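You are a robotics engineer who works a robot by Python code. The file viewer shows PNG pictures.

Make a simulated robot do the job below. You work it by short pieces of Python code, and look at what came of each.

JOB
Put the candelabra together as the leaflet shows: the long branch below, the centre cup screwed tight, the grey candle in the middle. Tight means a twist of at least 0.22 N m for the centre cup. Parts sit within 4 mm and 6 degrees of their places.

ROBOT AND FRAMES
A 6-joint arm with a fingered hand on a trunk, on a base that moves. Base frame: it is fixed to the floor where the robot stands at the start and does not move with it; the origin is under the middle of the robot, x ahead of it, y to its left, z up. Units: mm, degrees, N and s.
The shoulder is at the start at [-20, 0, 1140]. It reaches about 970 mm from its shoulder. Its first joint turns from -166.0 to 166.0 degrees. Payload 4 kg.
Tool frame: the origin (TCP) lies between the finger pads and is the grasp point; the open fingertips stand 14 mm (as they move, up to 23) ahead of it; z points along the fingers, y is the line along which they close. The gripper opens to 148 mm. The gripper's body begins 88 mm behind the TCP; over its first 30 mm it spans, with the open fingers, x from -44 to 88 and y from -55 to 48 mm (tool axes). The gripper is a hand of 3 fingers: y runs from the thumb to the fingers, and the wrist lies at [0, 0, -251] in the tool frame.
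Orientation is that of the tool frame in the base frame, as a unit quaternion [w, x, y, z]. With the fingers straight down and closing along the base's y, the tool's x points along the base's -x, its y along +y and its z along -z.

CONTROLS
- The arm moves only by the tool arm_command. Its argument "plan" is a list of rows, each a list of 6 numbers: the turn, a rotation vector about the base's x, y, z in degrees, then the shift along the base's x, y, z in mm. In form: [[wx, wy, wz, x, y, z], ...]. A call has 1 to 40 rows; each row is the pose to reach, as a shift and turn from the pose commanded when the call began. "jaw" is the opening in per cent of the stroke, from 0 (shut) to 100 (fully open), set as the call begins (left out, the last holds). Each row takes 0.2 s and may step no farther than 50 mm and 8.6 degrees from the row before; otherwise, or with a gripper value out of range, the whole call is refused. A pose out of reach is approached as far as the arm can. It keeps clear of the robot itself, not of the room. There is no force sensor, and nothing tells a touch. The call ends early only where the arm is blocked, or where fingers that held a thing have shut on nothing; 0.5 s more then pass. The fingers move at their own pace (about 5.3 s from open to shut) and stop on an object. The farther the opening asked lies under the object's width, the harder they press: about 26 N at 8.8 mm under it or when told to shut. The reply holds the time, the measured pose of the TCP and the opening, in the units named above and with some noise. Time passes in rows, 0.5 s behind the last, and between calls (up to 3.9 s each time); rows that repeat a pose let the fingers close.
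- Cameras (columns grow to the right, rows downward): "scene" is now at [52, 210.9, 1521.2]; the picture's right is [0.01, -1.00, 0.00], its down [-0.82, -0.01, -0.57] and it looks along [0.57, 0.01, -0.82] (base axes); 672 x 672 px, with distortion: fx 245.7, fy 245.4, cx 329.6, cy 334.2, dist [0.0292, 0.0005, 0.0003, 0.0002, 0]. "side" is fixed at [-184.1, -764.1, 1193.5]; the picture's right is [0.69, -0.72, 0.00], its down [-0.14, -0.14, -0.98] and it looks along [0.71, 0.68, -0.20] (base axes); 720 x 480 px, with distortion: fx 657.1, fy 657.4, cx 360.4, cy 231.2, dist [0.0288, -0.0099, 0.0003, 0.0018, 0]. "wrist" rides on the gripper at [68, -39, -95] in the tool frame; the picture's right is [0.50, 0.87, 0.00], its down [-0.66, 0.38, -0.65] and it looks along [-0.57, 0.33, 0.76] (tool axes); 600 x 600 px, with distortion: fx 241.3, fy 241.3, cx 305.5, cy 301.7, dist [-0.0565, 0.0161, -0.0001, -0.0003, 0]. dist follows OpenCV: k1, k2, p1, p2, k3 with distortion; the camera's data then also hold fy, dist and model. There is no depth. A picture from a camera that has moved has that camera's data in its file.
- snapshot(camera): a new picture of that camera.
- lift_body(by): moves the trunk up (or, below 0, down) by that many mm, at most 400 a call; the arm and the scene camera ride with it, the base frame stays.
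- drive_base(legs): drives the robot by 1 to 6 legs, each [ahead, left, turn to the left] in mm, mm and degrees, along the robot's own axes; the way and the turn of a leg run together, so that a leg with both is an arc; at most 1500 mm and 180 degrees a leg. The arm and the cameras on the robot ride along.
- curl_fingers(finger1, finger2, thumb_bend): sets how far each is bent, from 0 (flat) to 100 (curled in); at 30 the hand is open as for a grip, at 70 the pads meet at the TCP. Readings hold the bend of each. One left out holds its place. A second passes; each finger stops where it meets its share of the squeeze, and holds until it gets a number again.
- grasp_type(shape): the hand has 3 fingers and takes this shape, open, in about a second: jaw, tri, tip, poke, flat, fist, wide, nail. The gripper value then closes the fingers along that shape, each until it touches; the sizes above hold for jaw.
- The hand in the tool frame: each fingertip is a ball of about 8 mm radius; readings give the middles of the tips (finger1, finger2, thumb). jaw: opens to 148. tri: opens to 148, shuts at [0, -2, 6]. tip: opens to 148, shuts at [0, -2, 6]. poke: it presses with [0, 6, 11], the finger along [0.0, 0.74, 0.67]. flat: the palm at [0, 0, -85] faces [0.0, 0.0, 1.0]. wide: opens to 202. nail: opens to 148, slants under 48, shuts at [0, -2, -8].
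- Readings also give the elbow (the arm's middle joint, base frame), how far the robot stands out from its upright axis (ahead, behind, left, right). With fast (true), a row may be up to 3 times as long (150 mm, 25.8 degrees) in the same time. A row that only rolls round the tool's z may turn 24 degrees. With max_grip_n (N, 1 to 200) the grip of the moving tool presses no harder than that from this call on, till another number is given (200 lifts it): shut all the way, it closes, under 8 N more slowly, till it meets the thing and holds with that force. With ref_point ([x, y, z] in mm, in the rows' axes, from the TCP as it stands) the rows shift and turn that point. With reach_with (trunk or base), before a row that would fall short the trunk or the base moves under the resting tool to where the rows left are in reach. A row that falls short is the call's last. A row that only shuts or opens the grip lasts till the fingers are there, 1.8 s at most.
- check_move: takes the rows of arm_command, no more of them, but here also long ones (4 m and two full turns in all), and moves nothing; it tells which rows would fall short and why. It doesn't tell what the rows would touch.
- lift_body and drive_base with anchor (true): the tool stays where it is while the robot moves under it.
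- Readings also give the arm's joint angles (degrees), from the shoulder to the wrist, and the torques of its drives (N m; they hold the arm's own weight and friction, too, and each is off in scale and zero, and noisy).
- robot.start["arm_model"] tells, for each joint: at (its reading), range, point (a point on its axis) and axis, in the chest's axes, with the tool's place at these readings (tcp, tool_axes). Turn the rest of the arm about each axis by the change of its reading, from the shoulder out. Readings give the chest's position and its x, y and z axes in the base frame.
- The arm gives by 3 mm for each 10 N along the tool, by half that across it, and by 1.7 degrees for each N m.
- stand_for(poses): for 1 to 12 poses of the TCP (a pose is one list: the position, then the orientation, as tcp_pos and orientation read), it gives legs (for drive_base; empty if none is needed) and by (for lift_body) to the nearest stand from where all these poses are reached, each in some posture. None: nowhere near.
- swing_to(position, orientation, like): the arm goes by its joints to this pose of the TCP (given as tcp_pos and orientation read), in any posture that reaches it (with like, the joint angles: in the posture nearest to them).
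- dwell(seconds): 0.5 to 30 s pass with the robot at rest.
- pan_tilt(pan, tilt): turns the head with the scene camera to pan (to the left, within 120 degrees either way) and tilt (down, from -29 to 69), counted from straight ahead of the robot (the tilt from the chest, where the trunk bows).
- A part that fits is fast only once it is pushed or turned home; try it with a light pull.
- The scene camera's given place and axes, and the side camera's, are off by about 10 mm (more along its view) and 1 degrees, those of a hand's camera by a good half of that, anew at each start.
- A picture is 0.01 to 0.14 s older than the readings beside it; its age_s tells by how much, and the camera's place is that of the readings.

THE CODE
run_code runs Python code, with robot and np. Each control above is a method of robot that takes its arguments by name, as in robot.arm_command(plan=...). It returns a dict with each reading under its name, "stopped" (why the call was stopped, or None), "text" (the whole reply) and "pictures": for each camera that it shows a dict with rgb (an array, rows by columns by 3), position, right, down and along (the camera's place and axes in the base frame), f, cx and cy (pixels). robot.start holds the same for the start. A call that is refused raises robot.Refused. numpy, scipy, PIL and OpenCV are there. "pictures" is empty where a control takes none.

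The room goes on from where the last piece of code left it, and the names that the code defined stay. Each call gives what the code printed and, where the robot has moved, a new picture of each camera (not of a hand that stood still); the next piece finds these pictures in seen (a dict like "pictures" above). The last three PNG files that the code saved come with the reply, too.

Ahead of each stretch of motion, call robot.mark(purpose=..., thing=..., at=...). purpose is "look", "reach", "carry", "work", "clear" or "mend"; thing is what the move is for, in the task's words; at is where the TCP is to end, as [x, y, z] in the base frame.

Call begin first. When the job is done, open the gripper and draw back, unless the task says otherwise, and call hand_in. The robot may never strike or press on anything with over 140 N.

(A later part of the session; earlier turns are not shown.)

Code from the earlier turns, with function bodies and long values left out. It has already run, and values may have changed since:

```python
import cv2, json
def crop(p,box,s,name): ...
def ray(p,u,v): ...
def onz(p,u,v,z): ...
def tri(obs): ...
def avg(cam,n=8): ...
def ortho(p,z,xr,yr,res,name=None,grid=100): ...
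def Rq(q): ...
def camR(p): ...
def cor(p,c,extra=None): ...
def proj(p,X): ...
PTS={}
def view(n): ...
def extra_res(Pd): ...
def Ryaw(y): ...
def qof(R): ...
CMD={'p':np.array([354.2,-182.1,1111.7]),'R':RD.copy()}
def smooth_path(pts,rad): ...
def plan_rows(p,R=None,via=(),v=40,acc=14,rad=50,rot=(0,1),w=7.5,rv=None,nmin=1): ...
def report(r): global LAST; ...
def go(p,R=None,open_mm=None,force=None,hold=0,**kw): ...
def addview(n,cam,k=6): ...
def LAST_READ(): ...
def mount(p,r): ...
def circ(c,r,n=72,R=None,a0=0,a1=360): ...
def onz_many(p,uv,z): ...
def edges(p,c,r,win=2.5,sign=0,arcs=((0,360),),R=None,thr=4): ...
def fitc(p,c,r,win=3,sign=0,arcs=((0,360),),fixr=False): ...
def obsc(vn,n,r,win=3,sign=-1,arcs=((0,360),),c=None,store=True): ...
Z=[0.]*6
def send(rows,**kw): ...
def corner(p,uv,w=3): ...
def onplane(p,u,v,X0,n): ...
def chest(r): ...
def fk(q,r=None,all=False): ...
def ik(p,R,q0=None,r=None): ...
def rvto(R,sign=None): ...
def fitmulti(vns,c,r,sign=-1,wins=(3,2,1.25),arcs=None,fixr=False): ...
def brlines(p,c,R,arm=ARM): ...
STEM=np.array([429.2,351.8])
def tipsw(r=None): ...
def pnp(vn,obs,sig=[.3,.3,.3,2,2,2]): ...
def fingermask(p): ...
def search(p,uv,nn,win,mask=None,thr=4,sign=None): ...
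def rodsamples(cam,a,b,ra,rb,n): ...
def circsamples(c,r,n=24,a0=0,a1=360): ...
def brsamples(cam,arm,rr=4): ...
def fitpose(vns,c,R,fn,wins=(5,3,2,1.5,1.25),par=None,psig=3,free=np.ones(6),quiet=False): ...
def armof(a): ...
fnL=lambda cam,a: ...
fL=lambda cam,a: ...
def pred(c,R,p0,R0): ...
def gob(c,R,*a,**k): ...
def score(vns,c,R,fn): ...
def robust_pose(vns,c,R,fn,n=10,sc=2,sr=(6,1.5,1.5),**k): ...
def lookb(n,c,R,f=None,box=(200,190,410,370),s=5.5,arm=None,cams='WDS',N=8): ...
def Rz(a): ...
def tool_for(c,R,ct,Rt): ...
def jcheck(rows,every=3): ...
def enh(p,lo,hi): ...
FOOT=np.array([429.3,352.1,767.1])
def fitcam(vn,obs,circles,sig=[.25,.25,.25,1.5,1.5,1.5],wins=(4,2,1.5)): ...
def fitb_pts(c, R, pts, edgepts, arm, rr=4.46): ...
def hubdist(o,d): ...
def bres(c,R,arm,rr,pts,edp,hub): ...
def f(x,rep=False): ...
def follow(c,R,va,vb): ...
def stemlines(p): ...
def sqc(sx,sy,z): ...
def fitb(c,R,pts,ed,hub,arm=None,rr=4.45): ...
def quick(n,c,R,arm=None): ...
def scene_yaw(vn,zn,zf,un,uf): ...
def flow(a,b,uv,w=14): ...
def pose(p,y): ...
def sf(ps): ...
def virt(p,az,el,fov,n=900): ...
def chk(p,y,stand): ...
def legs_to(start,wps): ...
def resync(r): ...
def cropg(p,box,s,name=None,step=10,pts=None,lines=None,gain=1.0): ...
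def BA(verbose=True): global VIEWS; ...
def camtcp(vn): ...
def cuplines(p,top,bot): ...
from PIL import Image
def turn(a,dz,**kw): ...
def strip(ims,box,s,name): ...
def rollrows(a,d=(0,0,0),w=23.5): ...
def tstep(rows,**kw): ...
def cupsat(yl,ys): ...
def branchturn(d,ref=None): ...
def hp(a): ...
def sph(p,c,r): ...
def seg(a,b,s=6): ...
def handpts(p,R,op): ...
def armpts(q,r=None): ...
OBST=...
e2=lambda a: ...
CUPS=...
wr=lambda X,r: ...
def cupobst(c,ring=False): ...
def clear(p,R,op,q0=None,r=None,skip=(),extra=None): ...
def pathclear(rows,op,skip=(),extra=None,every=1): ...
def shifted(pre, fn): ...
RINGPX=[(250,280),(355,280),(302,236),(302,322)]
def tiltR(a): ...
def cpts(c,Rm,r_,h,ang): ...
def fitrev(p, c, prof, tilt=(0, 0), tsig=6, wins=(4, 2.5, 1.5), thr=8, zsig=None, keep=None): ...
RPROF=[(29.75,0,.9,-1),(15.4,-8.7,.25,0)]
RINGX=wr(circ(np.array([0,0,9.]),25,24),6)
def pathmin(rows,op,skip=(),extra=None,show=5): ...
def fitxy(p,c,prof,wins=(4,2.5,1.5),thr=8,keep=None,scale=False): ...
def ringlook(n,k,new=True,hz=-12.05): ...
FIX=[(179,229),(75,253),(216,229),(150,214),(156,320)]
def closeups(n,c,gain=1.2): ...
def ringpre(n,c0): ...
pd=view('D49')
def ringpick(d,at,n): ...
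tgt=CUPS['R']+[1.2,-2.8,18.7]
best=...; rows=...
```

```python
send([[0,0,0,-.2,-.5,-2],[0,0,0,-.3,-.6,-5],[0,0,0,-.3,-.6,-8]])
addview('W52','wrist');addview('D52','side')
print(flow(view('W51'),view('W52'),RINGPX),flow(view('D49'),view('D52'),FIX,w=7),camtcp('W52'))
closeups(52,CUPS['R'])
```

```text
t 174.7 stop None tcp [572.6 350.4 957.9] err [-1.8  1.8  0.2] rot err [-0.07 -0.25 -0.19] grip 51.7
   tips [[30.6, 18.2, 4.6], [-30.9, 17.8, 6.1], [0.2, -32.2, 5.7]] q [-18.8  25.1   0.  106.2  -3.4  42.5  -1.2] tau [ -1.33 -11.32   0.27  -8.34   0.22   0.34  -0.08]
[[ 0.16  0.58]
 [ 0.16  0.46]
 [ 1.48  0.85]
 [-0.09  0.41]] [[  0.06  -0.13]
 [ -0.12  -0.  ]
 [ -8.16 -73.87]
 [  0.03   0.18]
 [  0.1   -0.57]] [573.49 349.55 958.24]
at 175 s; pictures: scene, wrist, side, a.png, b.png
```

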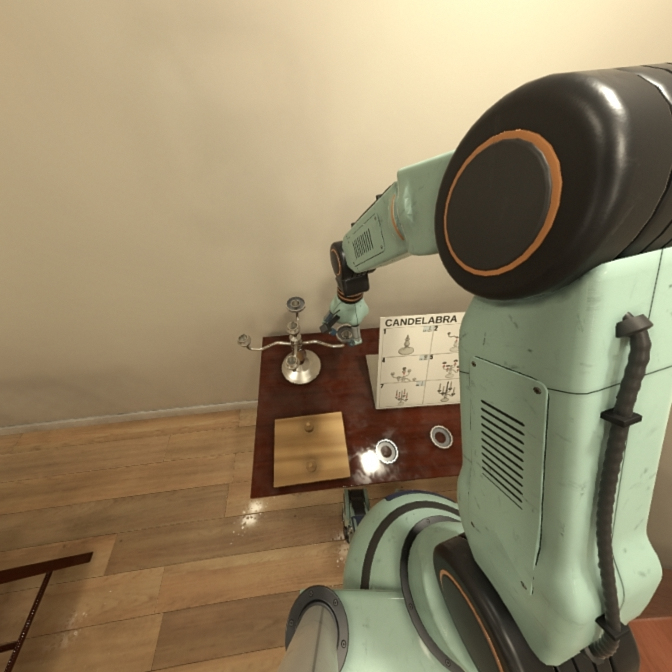

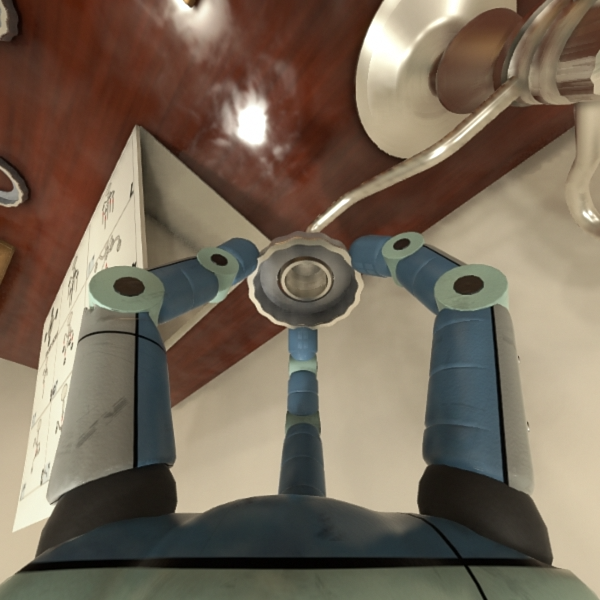

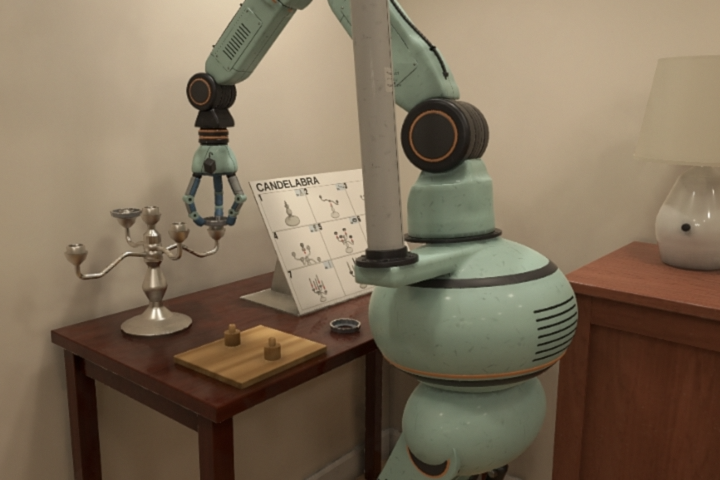

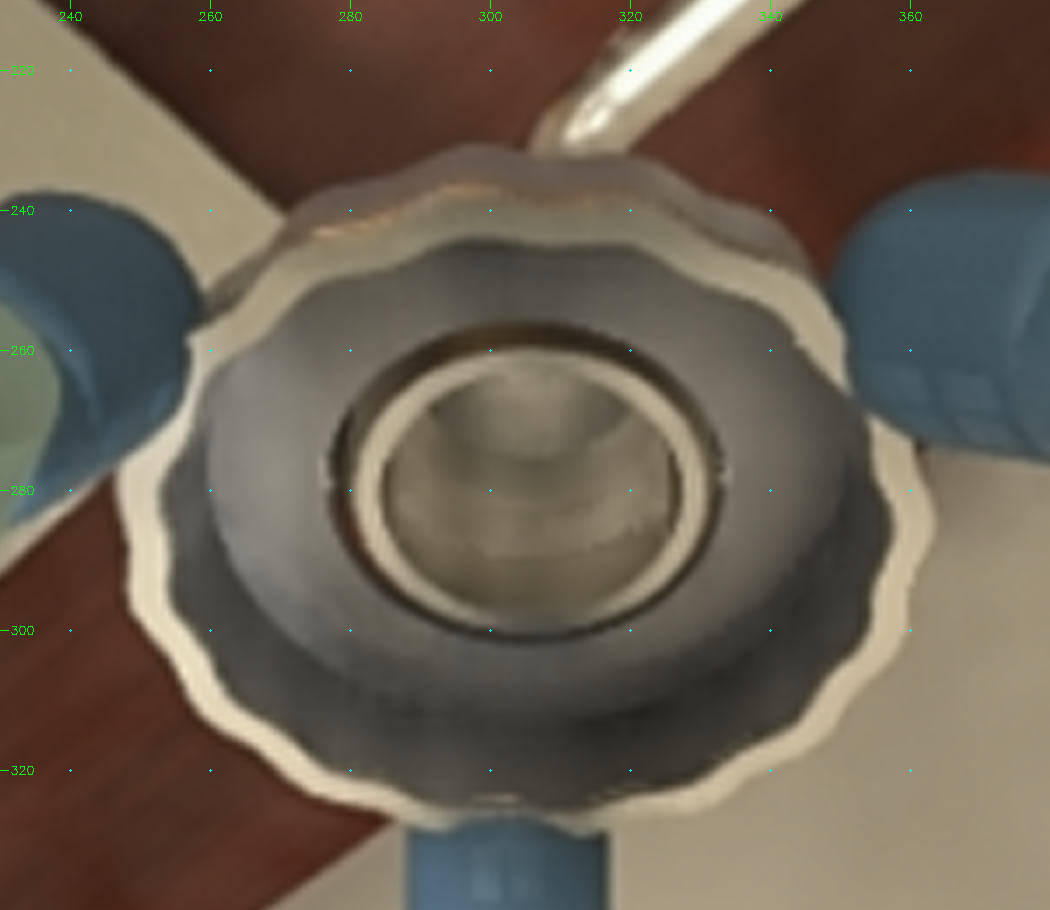

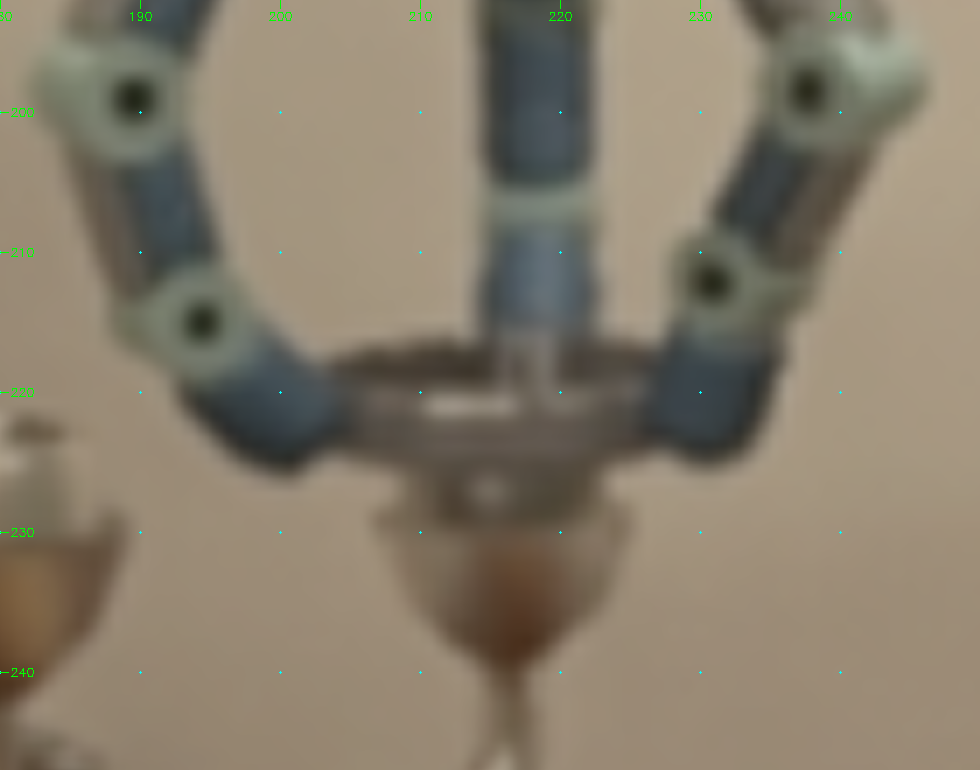

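```python
send([[0,0,0,.3,.8,-2.5],[0,0,0,.3,.8,-6],[0,0,0,.3,.8,-8.5],[0,0,0,.3,.8,-9.8]])
addview('W53','wrist');addview('D53','side')
FIX=[(179,229),(75,253),(150,214)]
f=flow(view('D49'),view('D53'),FIX,w=7);print(f,camtcp('W53'));closeups(53,CUPS['R'])
assert np.abs(f).max()<.6 and camtcp('W53')[2]<950.5
OBST['cupR']=cupobst(CUPS['R'],True)
robot.mark(purpose='clear',thing='drip ring',at=(CMD['p']+[-2,-8,48]).tolist())
send([[0,0,0,0,0,z] for z in (.3,.6,1,2,10,24)]+[[0,0,0,-1,-2,39],[0,0,0,-2,-8,48]],jaw=74/1.48)
addview('W54','wrist');addview('D54','side');addview('S54','scene')
cropg(view('D54'),(55,195,240,275),8,'c.png',step=20)
def fakestand(x,y):
    r=dict(LAST_READ());o=np.array(r['robot x, y, heading']);r['chest position']=np.array(r['chest position'])+[x-o[0],y-o[1],0];return r
rB=fakestand(581,-179)
for nm,P in (('r1',[675.7,80,775]),('r1u',[675.7,80,880]),('r2',[836,113,775]),('c4',[1192,105.6,882]),('c4u',[1192,105.6,940]),('F',[430,446.5,1105]),('Fu',[430,446.5,1150]),('L',[285,352,1075]),('Lu',[285,352,1125]),('C',[429,352,1165]),('Cu',[429,352,1215])):
    q,e=ik(np.array(P,float),Ryaw(0),[0,40,0,80,0,50,0],rB);print(nm,q.round(),round(e,1))
```

```text
t 175.8 stop None tcp [573.9 350.9 948.9] err [-0.8  1.5  1. ] rot err [-0.07 -0.25 -0.19] grip 52.0
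   tips [[30.4, 17.5, 4.9], [-30.9, 17.8, 6.1], [0.2, -32.2, 5.7]] q [-18.7  26.2   0.  106.4  -3.4  41.4  -1.2] tau [ -1.12 -11.68  -0.31  -8.23   0.16   0.08  -0.03]
[[ 0.18 -0.2 ]
 [-0.25 -0.1 ]
 [ 0.03  0.09]] [574.29 349.85 947.64]
t 178.5 stop None tcp [571.5 341.  997.2] err [-1.2 -0.4  1.3] rot err [-0.07 -0.25 -0.19] grip 73.6
   tips [[39.6, 23.7, 6.0], [-38.6, 23.0, 6.1], [0.1, -45.4, 6.0]] q [-19.5  20.7   0.  106.2  -3.2  47.   -0.7] tau [ -1.46 -10.74   0.09  -9.03   0.22   0.2    0.03]
r1 [ 16.  39.   0. 140. -18.  -6.  -1.] 0.0
r1u [ 17.  19.   0. 144.  10.  11. -29.] 0.0
r2 [  36.   43.    0.  121.  201.  -11. -239.] 0.0
c4 [ 61.  64.   0.  49.   7.  64. -66.] 0.0
c4u [ 62.  60.   0.  48.   6.  69. -66.] 0.0
F [-16.  45.   0.  44.  -2.  85.  14.] 0.0
Fu [-16.  46.   0.  33.  -2.  94.  13.] 0.0
L [-32.  37.   0.  64.  -4.  73.  30.] 0.0
Lu [-32.  36.   0.  58.  -4.  81.  30.] 0.0
C [-19.  24.   0.  70.  -2.  79.  16.] 0.0
Cu [-19.  24.   0.  62.  -2.  88.  16.] 0.0
at 179 s; pictures: scene, wrist, side, a.png, b.png, c.png
```

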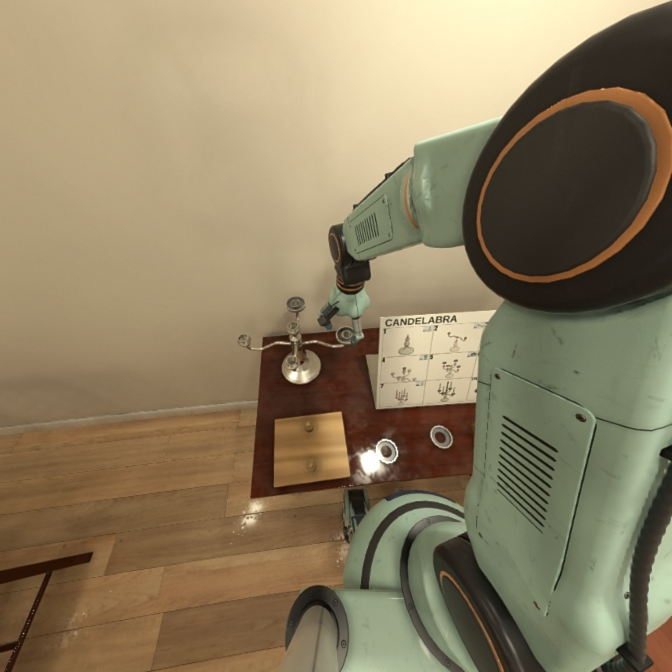

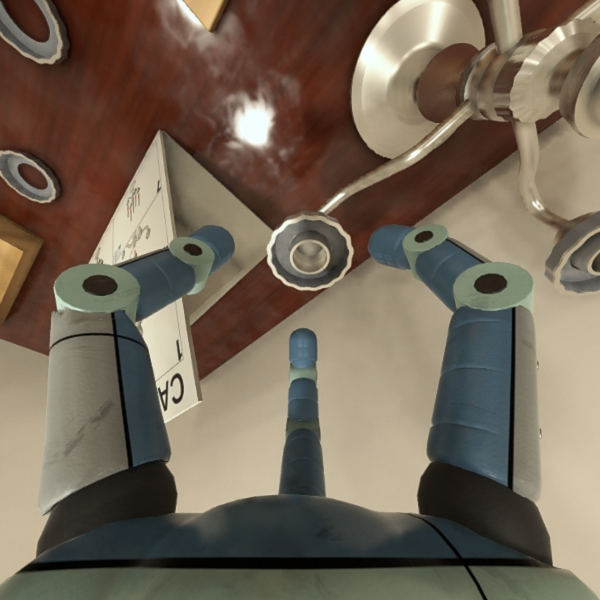

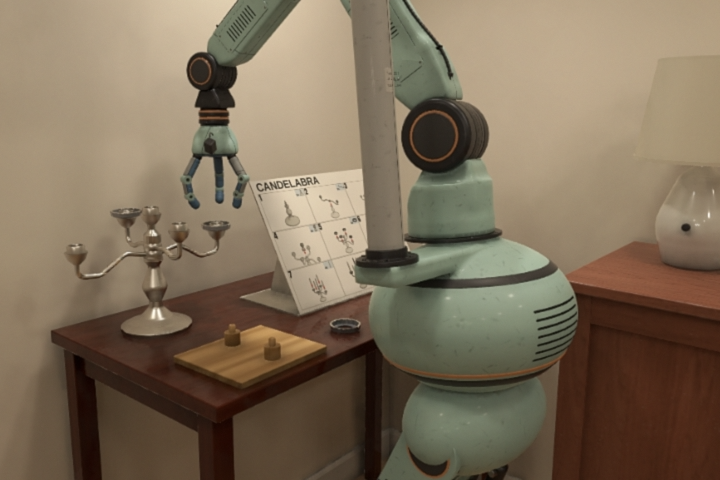

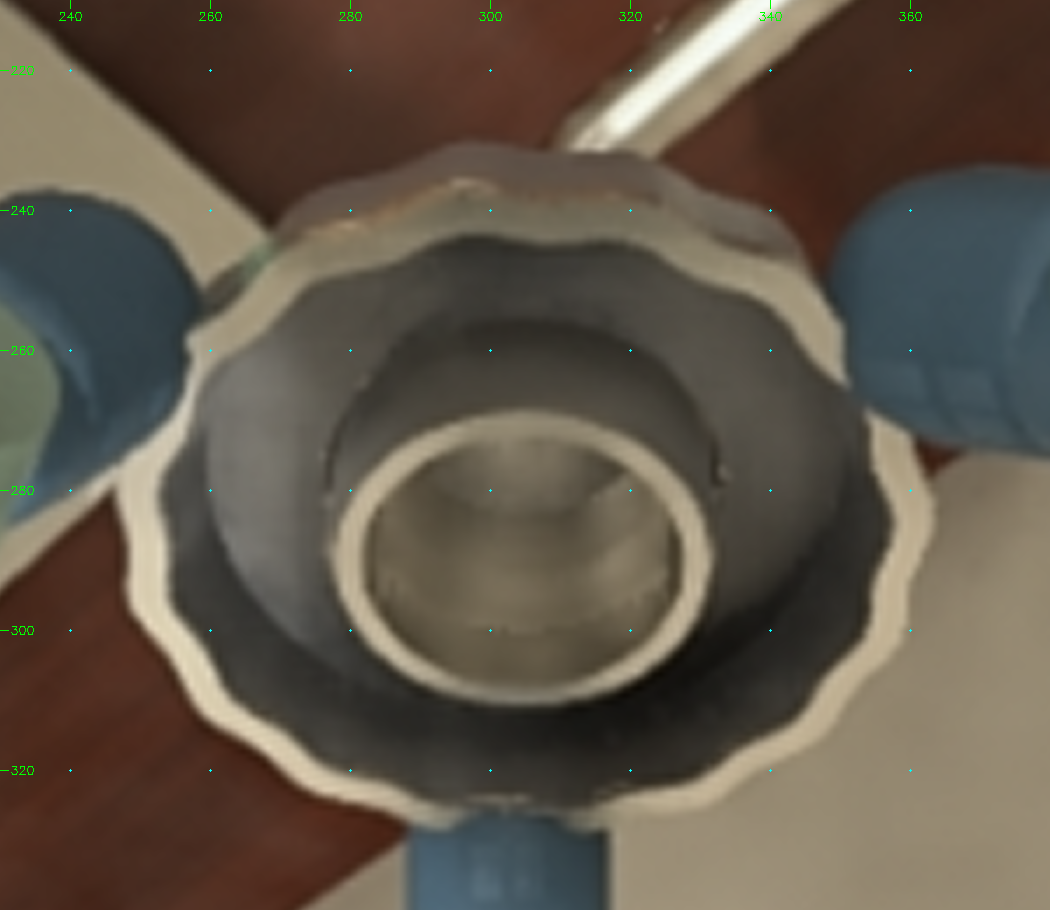

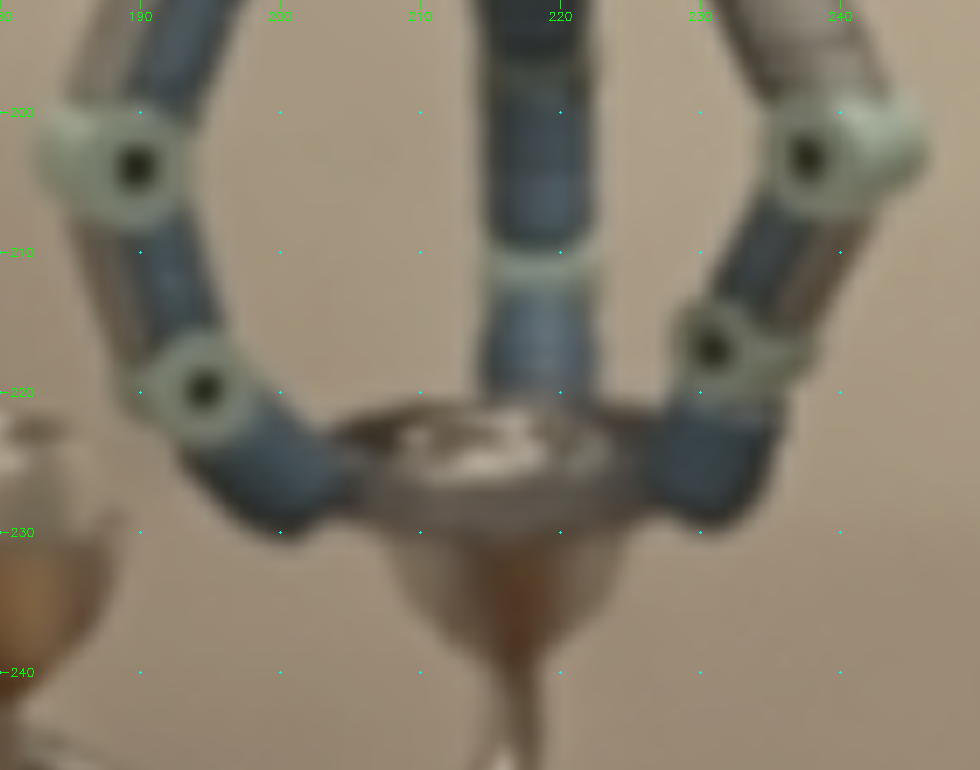

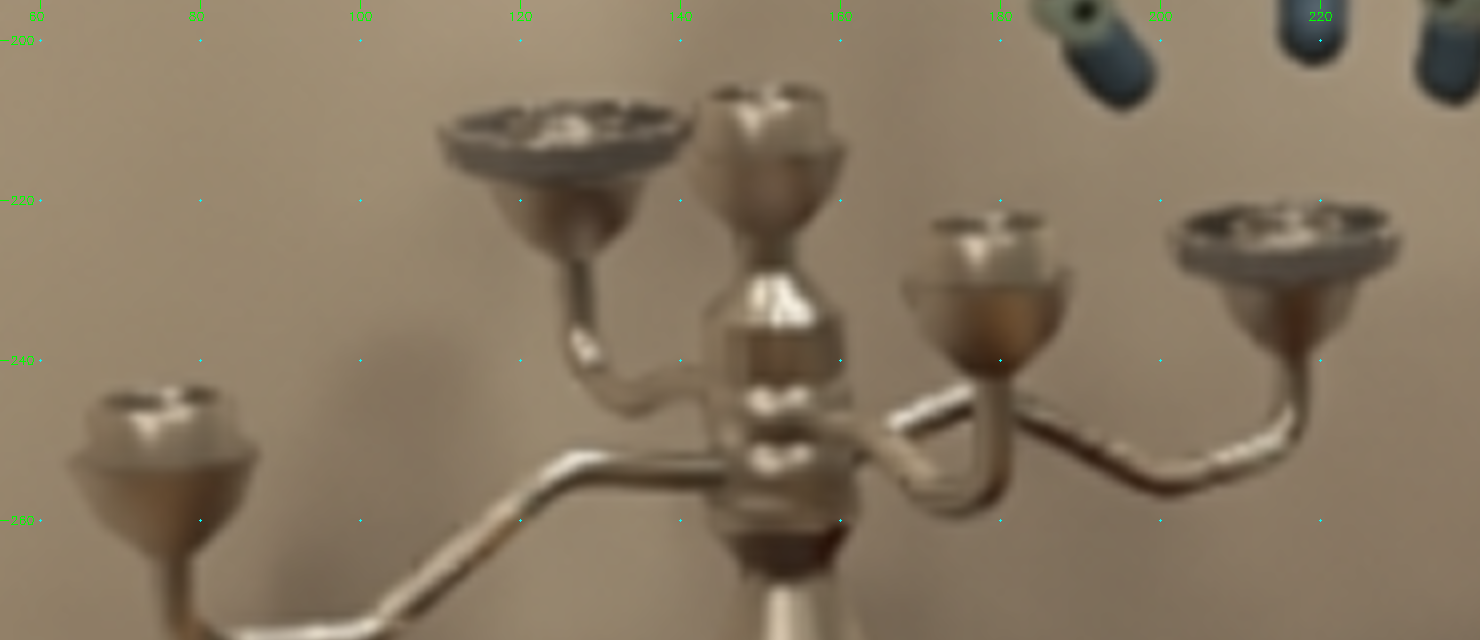

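```python
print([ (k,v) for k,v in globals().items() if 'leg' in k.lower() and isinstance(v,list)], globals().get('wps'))
xs=np.arange(-100,1200,3.);ys=np.arange(300,-900,-3.);XX,YY=np.meshgrid(xs,ys)
def floorview(vn,z=0):
    p=view(vn);P=np.c_[XX.ravel(),YY.ravel(),np.full(XX.size,z)];uv=proj(p,P).astype(np.float32);d=P-p['position'];ca=(d@p['along'])/np.linalg.norm(d,axis=1);uv[ca<.45]=-1
    im=cv2.remap(p['rgb'],uv[:,0].reshape(XX.shape),uv[:,1].reshape(XX.shape),cv2.INTER_LINEAR)
    for c,col in (((709,-99),(255,0,0)),((523,-269),(0,255,0))):cv2.circle(im,(int((c[0]+100)/3),int((300-c[1])/3)),int(275/3),col,1)
    return im
Image.fromarray(np.concatenate([np.concatenate([floorview(v) for v in vs],1) for vs in (('S0','S54','W0'),('W41','W39','W38'))],0)).save('a.png')
rB=fakestand(523,-269)
for nm,P in (('r1',[675.7,80,775]),('r2',[836,113,775]),('L',[285,352,948]),('Lu',[285,352,1000]),('now',CMD['p'])):
    q,e=ik(np.array(P,float),Ryaw(20),[10,40,0,100,0,30,0],rB);print(nm,q.round(),round(e,1))
print(LAST['stands out'],LAST['robot x, y, heading'])
```

```text
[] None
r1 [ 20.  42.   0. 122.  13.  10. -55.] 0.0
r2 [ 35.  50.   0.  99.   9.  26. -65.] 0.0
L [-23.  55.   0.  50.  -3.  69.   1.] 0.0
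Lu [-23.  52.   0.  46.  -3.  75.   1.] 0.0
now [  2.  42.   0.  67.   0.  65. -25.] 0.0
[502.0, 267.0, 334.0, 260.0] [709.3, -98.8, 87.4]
at 179 s; pictures: a.png
```

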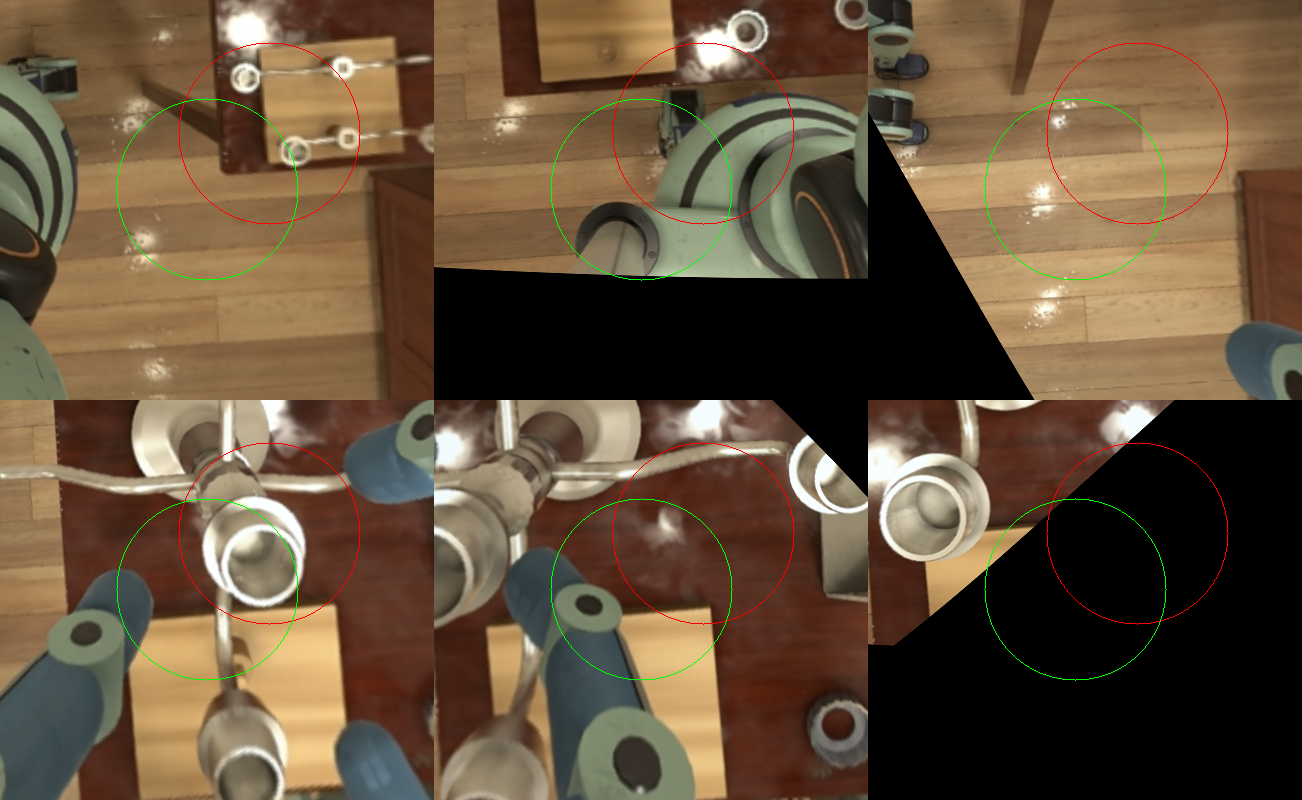

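```python
robot.mark(purpose='reach',thing='drip ring',at=[675.7,80,775])
rows=plan_rows(np.array([605,205,975.]),Ryaw(15),via=[(572,290,1000)],rad=50,v=36,acc=14)
assert pathmin(rows,74,skip=('cupR',))>=15
send(rows)
lg=legs_to(LAST['robot x, y, heading'],[(523,-269,82)]);print(lg)
r=robot.drive_base(legs=lg,anchor=True);resync(r);print(r['text'])
```

```text
7 rows [(28, 'h:leaf', 2), (64, 'h:cupC', 0), (82, 'h:cupN', 3), (100, 'h:cupF', 0), (111, 'h:ribs', 4)] q [-21.   7.   0. 108.  -4.  33.  -1.] [-19.  20.   0. 134.  -3.  46.   6.]
t 180.4 stop None tcp [603.4 206.2 974.7] err [-1.6  1.2 -0.3] rot err [ 0.13 -0.1   0.29] grip 73.6
   tips [[39.6, 23.7, 6.0], [-38.6, 23.0, 6.1], [0.1, -45.4, 6.0]] q [-20.6   6.9   0.  134.1  -4.5  32.8   6.5] tau [-0.38 -6.74  0.03 -7.12  0.16  0.15 -0.05]
[[-186.7500945066209, 169.8448916299402, -5.400000000000006]]
t 186.0 stop None tcp [602.1 203.6 974.9] err [0. 0. 0.] rot err [0. 0. 0.] grip 73.6
   tips [[39.6, 23.7, 6.0], [-38.6, 23.0, 6.1], [0.1, -45.4, 6.0]] q [  2.   25.    0.  102.3   0.5  46.1 -25.3] tau [ -0.61 -12.3   -0.09  -8.28   0.03   0.08   0.04]
time_s: 186.0
tcp_pos: [602.1, 203.6, 974.9]
orientation: [-0.001, -0.132, 0.991, 0.0]
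grip_width: 73.6
shape: jaw
bend: [50.0, 50.0, 50.0]
fingertips: [[39.6, 23.7, 6.0], [-38.6, 23.0, 6.1], [0.1, -45.4, 6.0]]
joint angles: [2.0, 25.0, 0.0, 102.3, 0.5, 46.1, -25.3]
joint torques: [-0.61, -12.3, -0.09, -8.28, 0.03, 0.08, 0.04]
elbow: [554.6, -67.8, 1439.5]
trunk travel left (down, up): [-288.0, 29.0]
robot x, y, heading: [521.3, -274.0, 82.0]
stands out: [551.0, 267.0, 334.0, 260.0]
chest position: [512.4, -323.3, 1143.0]
chest axes: [[0.1344, 0.984, -0.117], [-0.9908, 0.1353, -0.0003], [0.0155, 0.116, 0.9931]]
head pan, tilt: [0.6, 55.0]
at 186 s; pictures: scene, wrist, side
```

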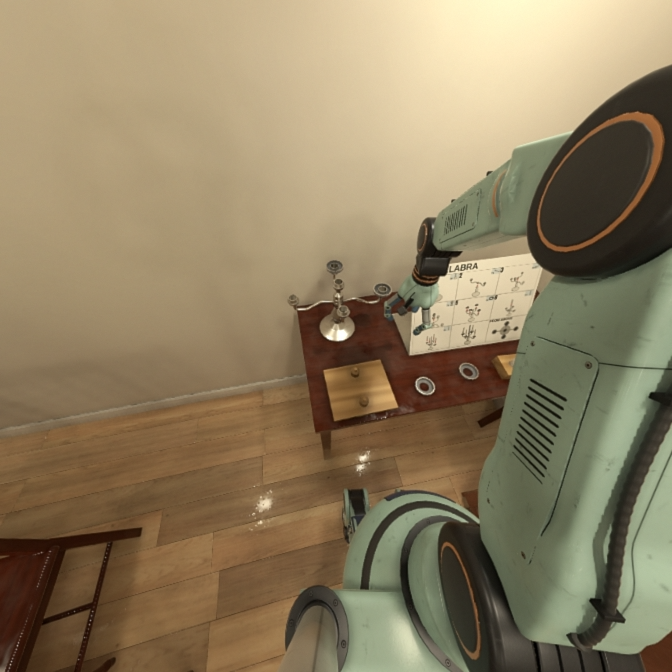

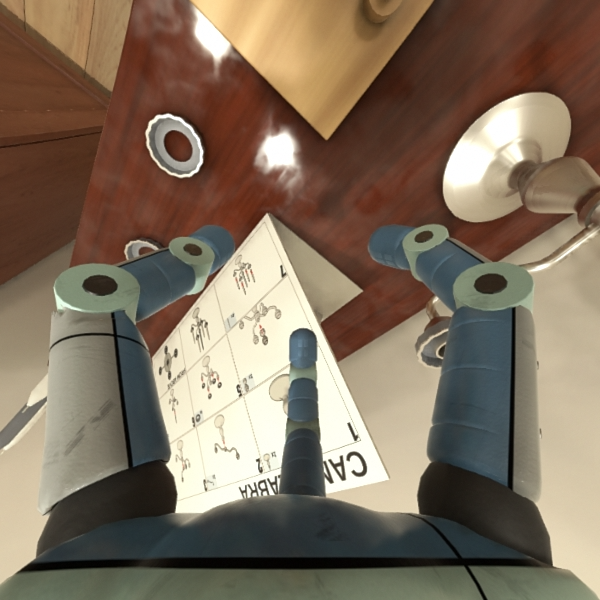

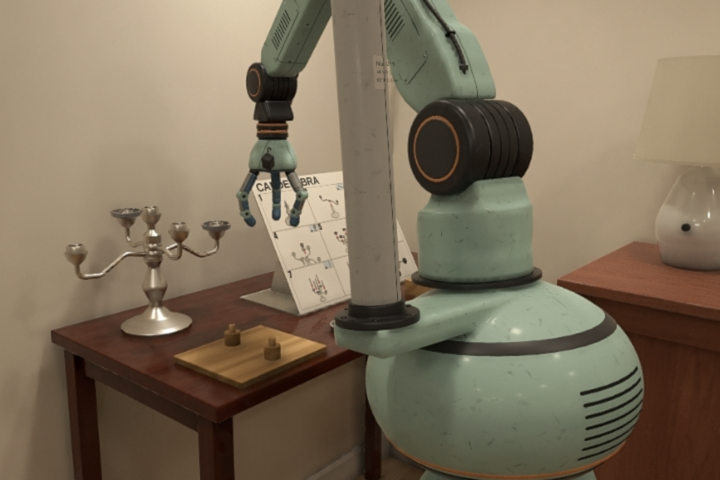

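```python
addview('W55','wrist',12);p=view('W55')
c,r_,e,E=fitc(p,PTS['r1'],30,5,-1);print(c,r_,e);print(fitc(p,FOOT,65.8,4,-1)[:3],camtcp('W55'))
assert np.linalg.norm(c-PTS['r1'])<5
tgt=np.r_[PTS['r1'][:2]+[0,0],795]
rows=plan_rows(tgt,Ryaw(10),via=[(tgt[0],tgt[1],860)],rad=60,v=38,acc=12)
assert pathmin(rows,74)>=15
send(rows)
dy,dx=ringpre(56,PTS['r1'])
```

```text
[674.95  78.04 771.08] 29.799423221262124 0.31901699009735296
(array([427.8 , 351.23, 767.1 ]), np.float64(65.96306914879206), np.float64(0.13355416365142503)) [602.35 201.48 975.58]
10 rows [(66, 'h:leaf', 0), (100, 'h:cupR', 0), (101, 'h:cupN', 0), (116, 'h:ribs', 1), (150, 'h:cupC', 0)] q [  2.  25.   0. 103.   1.  13. -40.] [ 15.  39.   0. 123.   8.  45. -26.]
t 188.4 stop None tcp [676.8  79.2 794.5] err [ 1.1  -0.81 -0.5 ] rot err [-0.12  0.1   0.1 ] grip 73.6
   tips [[39.6, 23.7, 6.0], [-38.6, 23.0, 6.1], [0.1, -45.4, 6.0]] q [ 14.9  39.1   0.  121.9   7.8  12.7 -40.4] tau [  0.93 -12.15   0.32  -3.57   0.22   0.01  -0.07]
  rev [675.87  79.48 769.83  -0.32  -0.16] [126, 125] 0.56
  xy [675.51  79.13   0.  ] [123, 126] 0.69
tcp [676.94  78.43 793.98] cmd [675.7   80.01 795.  ] ring-tcp [ -1.44   0.7  -23.18] [ -1.08   1.05 -24.15]
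at 188 s; pictures: scene, wrist, side, a.png
```

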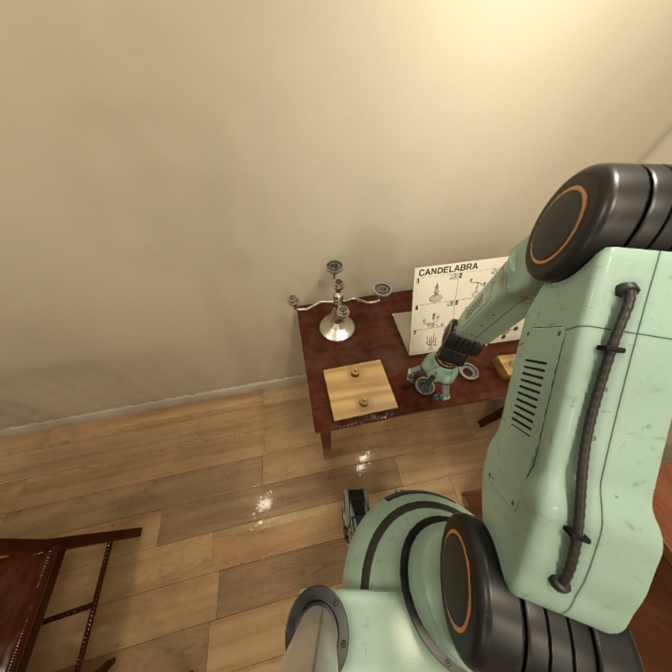

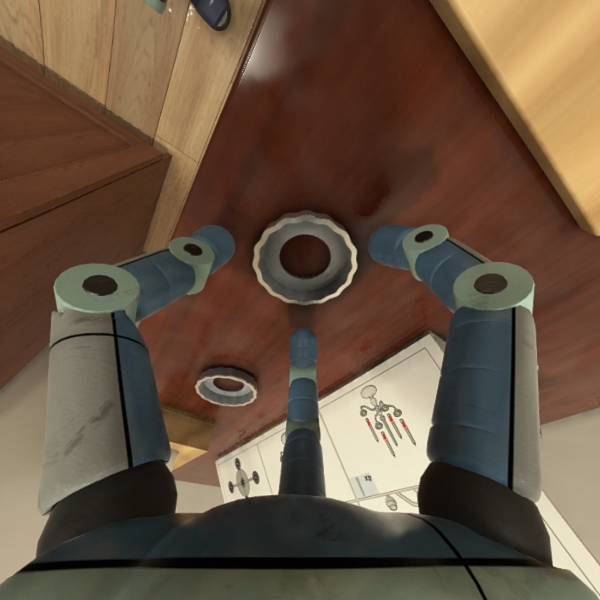

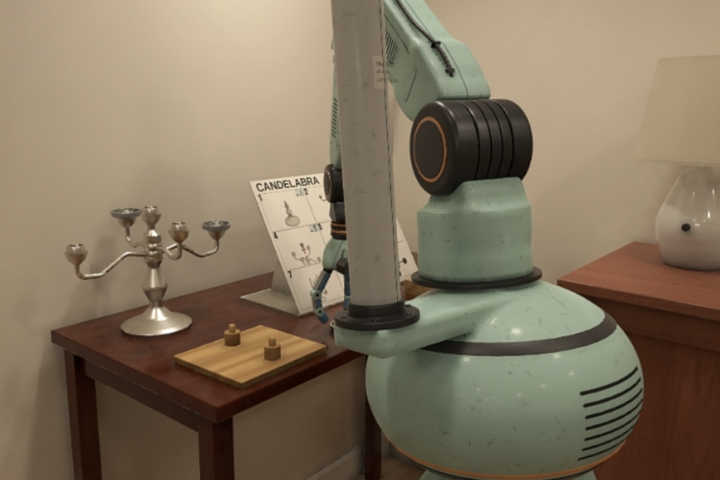

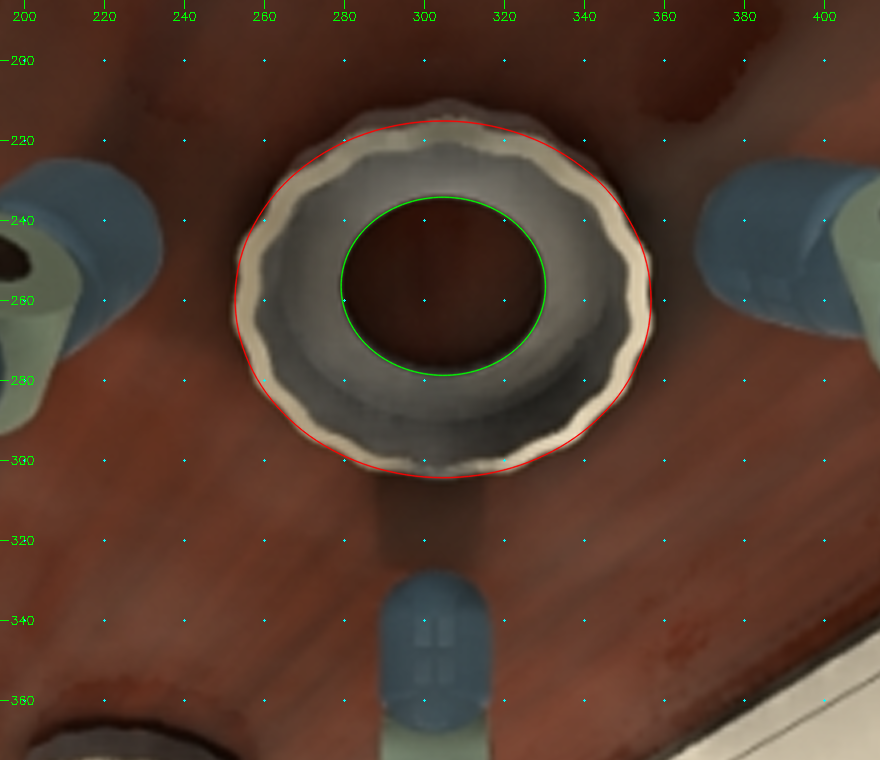

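```python
off,tl=ringpick(np.array([-1.2,.8,-19.7]),CUPS['L']+[0,0,1],57)
```

```text
t 189.5 stop None tcp [675.2  80.8 775.3] err [ 0.7  -0.01  0.  ] rot err [0.  0.  0.1] grip 73.6
   tips [[39.6, 23.7, 6.0], [-39.3, 21.7, 5.1], [0.1, -45.4, 6.0]] q [ 14.6  42.1   0.  120.9   9.   10.7 -41.3] tau [  0.73 -11.75   0.01  -3.27   0.09   0.06   0.08]
t 190.8 stop None tcp [675.1  80.4 774.9] err [ 0.6  -0.41 -0.4 ] rot err [-0.11 -0.01  0.1 ] grip 52.9
   tips [[30.1, 17.6, 5.3], [-31.4, 18.5, 6.4], [0.2, -31.9, 6.1]] q [ 14.6  42.1   0.  121.    9.   10.6 -41.3] tau [  0.77 -11.65   0.03  -3.86   0.26   0.21  -0.06]
t 192.1 stop None tcp [674.7  79.2 799.6] err [ 0.2  -1.61 -0.7 ] rot err [-0.11 -0.01  0.1 ] grip 52.9
   tips [[30.1, 18.3, 4.7], [-31.4, 18.5, 6.4], [0.1, -33.9, 6.2]] q [ 14.8  38.3   0.  122.3   7.4  13.2 -39.9] tau [  0.44 -12.17   0.07  -4.11   0.01   0.2    0.08]
[[-0.14  0.29]
 [ 0.01  0.24]
 [-0.12 -0.25]
 [-0.05 -0.  ]]
  rev [674.74  80.86 796.24  -0.01  -0.07] [94, 118] 0.48
[674.73  78.84 799.41] [ 0.01  2.01 -3.17]
at 192 s; pictures: scene, wrist, side, a.png
```

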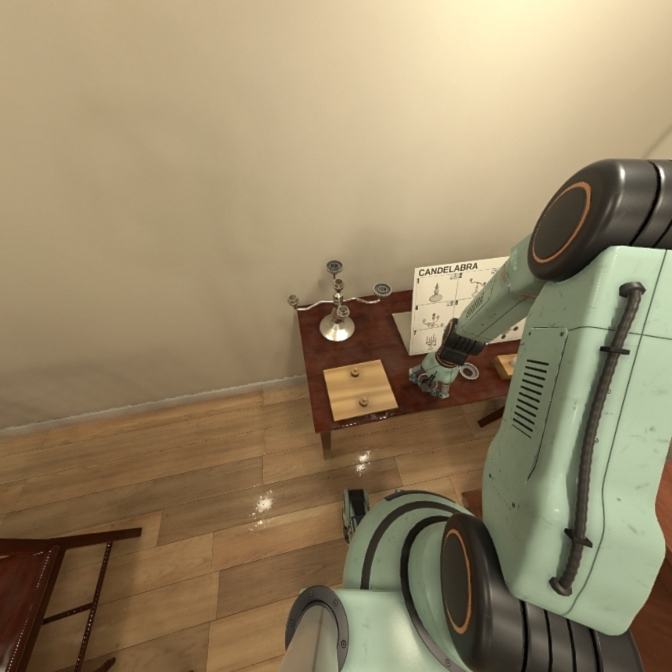

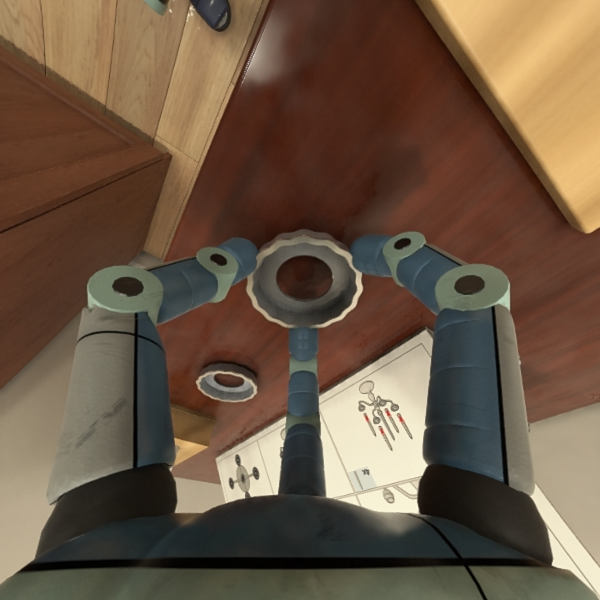

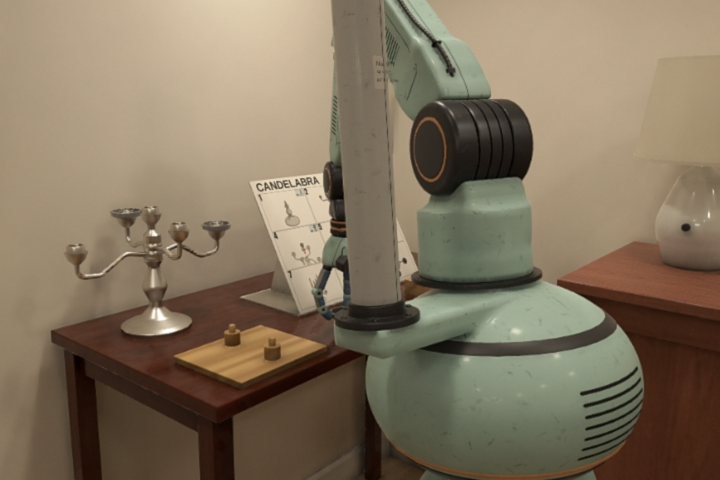

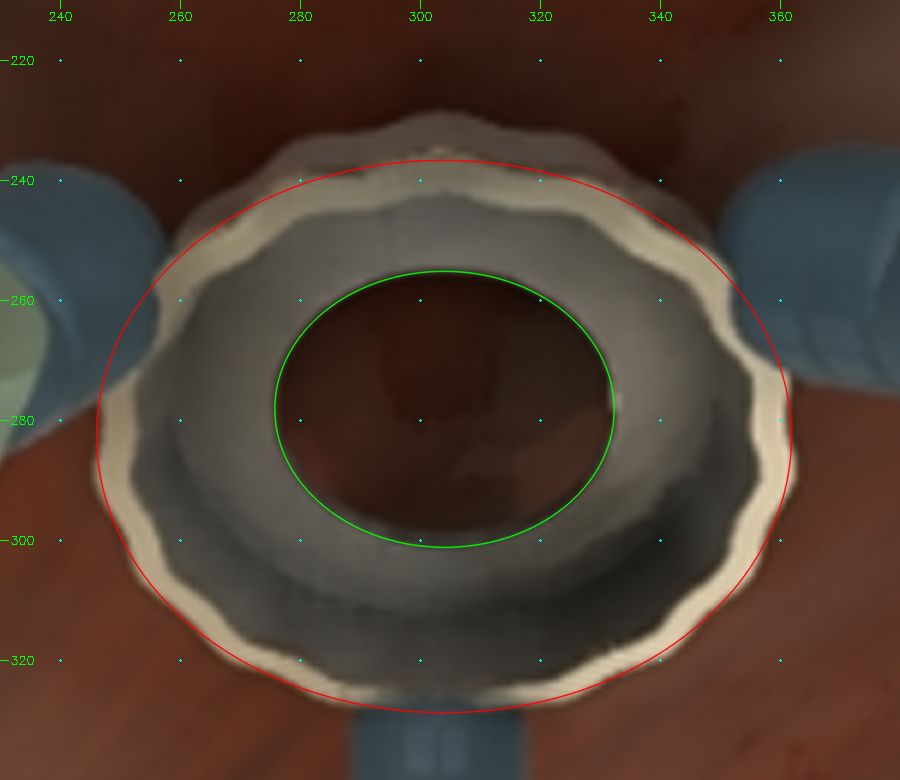

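```python
CUPS['L']=np.array([285.0,352.8,947.])
OBST['pegs']=np.array([[469,49,795,16],[461,148,795,16.]])
OBST['stem']=np.r_[wr(seg(np.r_[STEM,780],np.r_[STEM,950]),24),wr(seg([290,352,900],[570,352,900]),20),wr(seg([429,262,925],[429,442,925]),15)]
tgt=CUPS['L']+[.3,-2,18.7]
rows=plan_rows(tgt,Ryaw(10),via=[(665,85,860),(400,175,1005),(tgt[0],tgt[1],1005)],rad=60,v=36,acc=10)
assert pathmin(rows,54,skip=('cupL',),extra=RINGX)>=18
send(rows)
d=ringlook(58,'L',hz=-11.9)
```

```text
20 rows [(21, 'h:cupN', 12), (29, 'x:cupN', 12), (31, 'x:stem', 19), (35, 'h:stem', 19), (54, 'h:cupC', 14)] q [-28.  19.   0.  47.  -3.  14. -39.] [ 15.  55.   0. 124.   7.  73.  11.]
t 196.5 stop None tcp [285.1 352.2 965.4] err [-0.2  1.4 -0.3] rot err [-0.11 -0.01  0.1 ] grip 52.9
   tips [[30.1, 18.3, 4.7], [-31.4, 18.5, 6.4], [-0.1, -31.6, 6.4]] q [-28.1  55.1   0.   47.1  -3.3  72.   11. ] tau [ -2.15 -17.65  -0.06 -10.61   0.1    0.03   0.06]
  xy [286.01 352.6    0.01] [105] 0.67
tcp [286.23 351.24 964.11] hole-tcp [ -0.23   1.36 -11.9 ]
  xy [282.85 352.99   0.  ] [7, 23] 0.96
cup [282.85 352.99 947.  ] cup-hole [-3.15  0.38 -5.21]
at 197 s; pictures: scene, wrist, side, a.png, b.png
```

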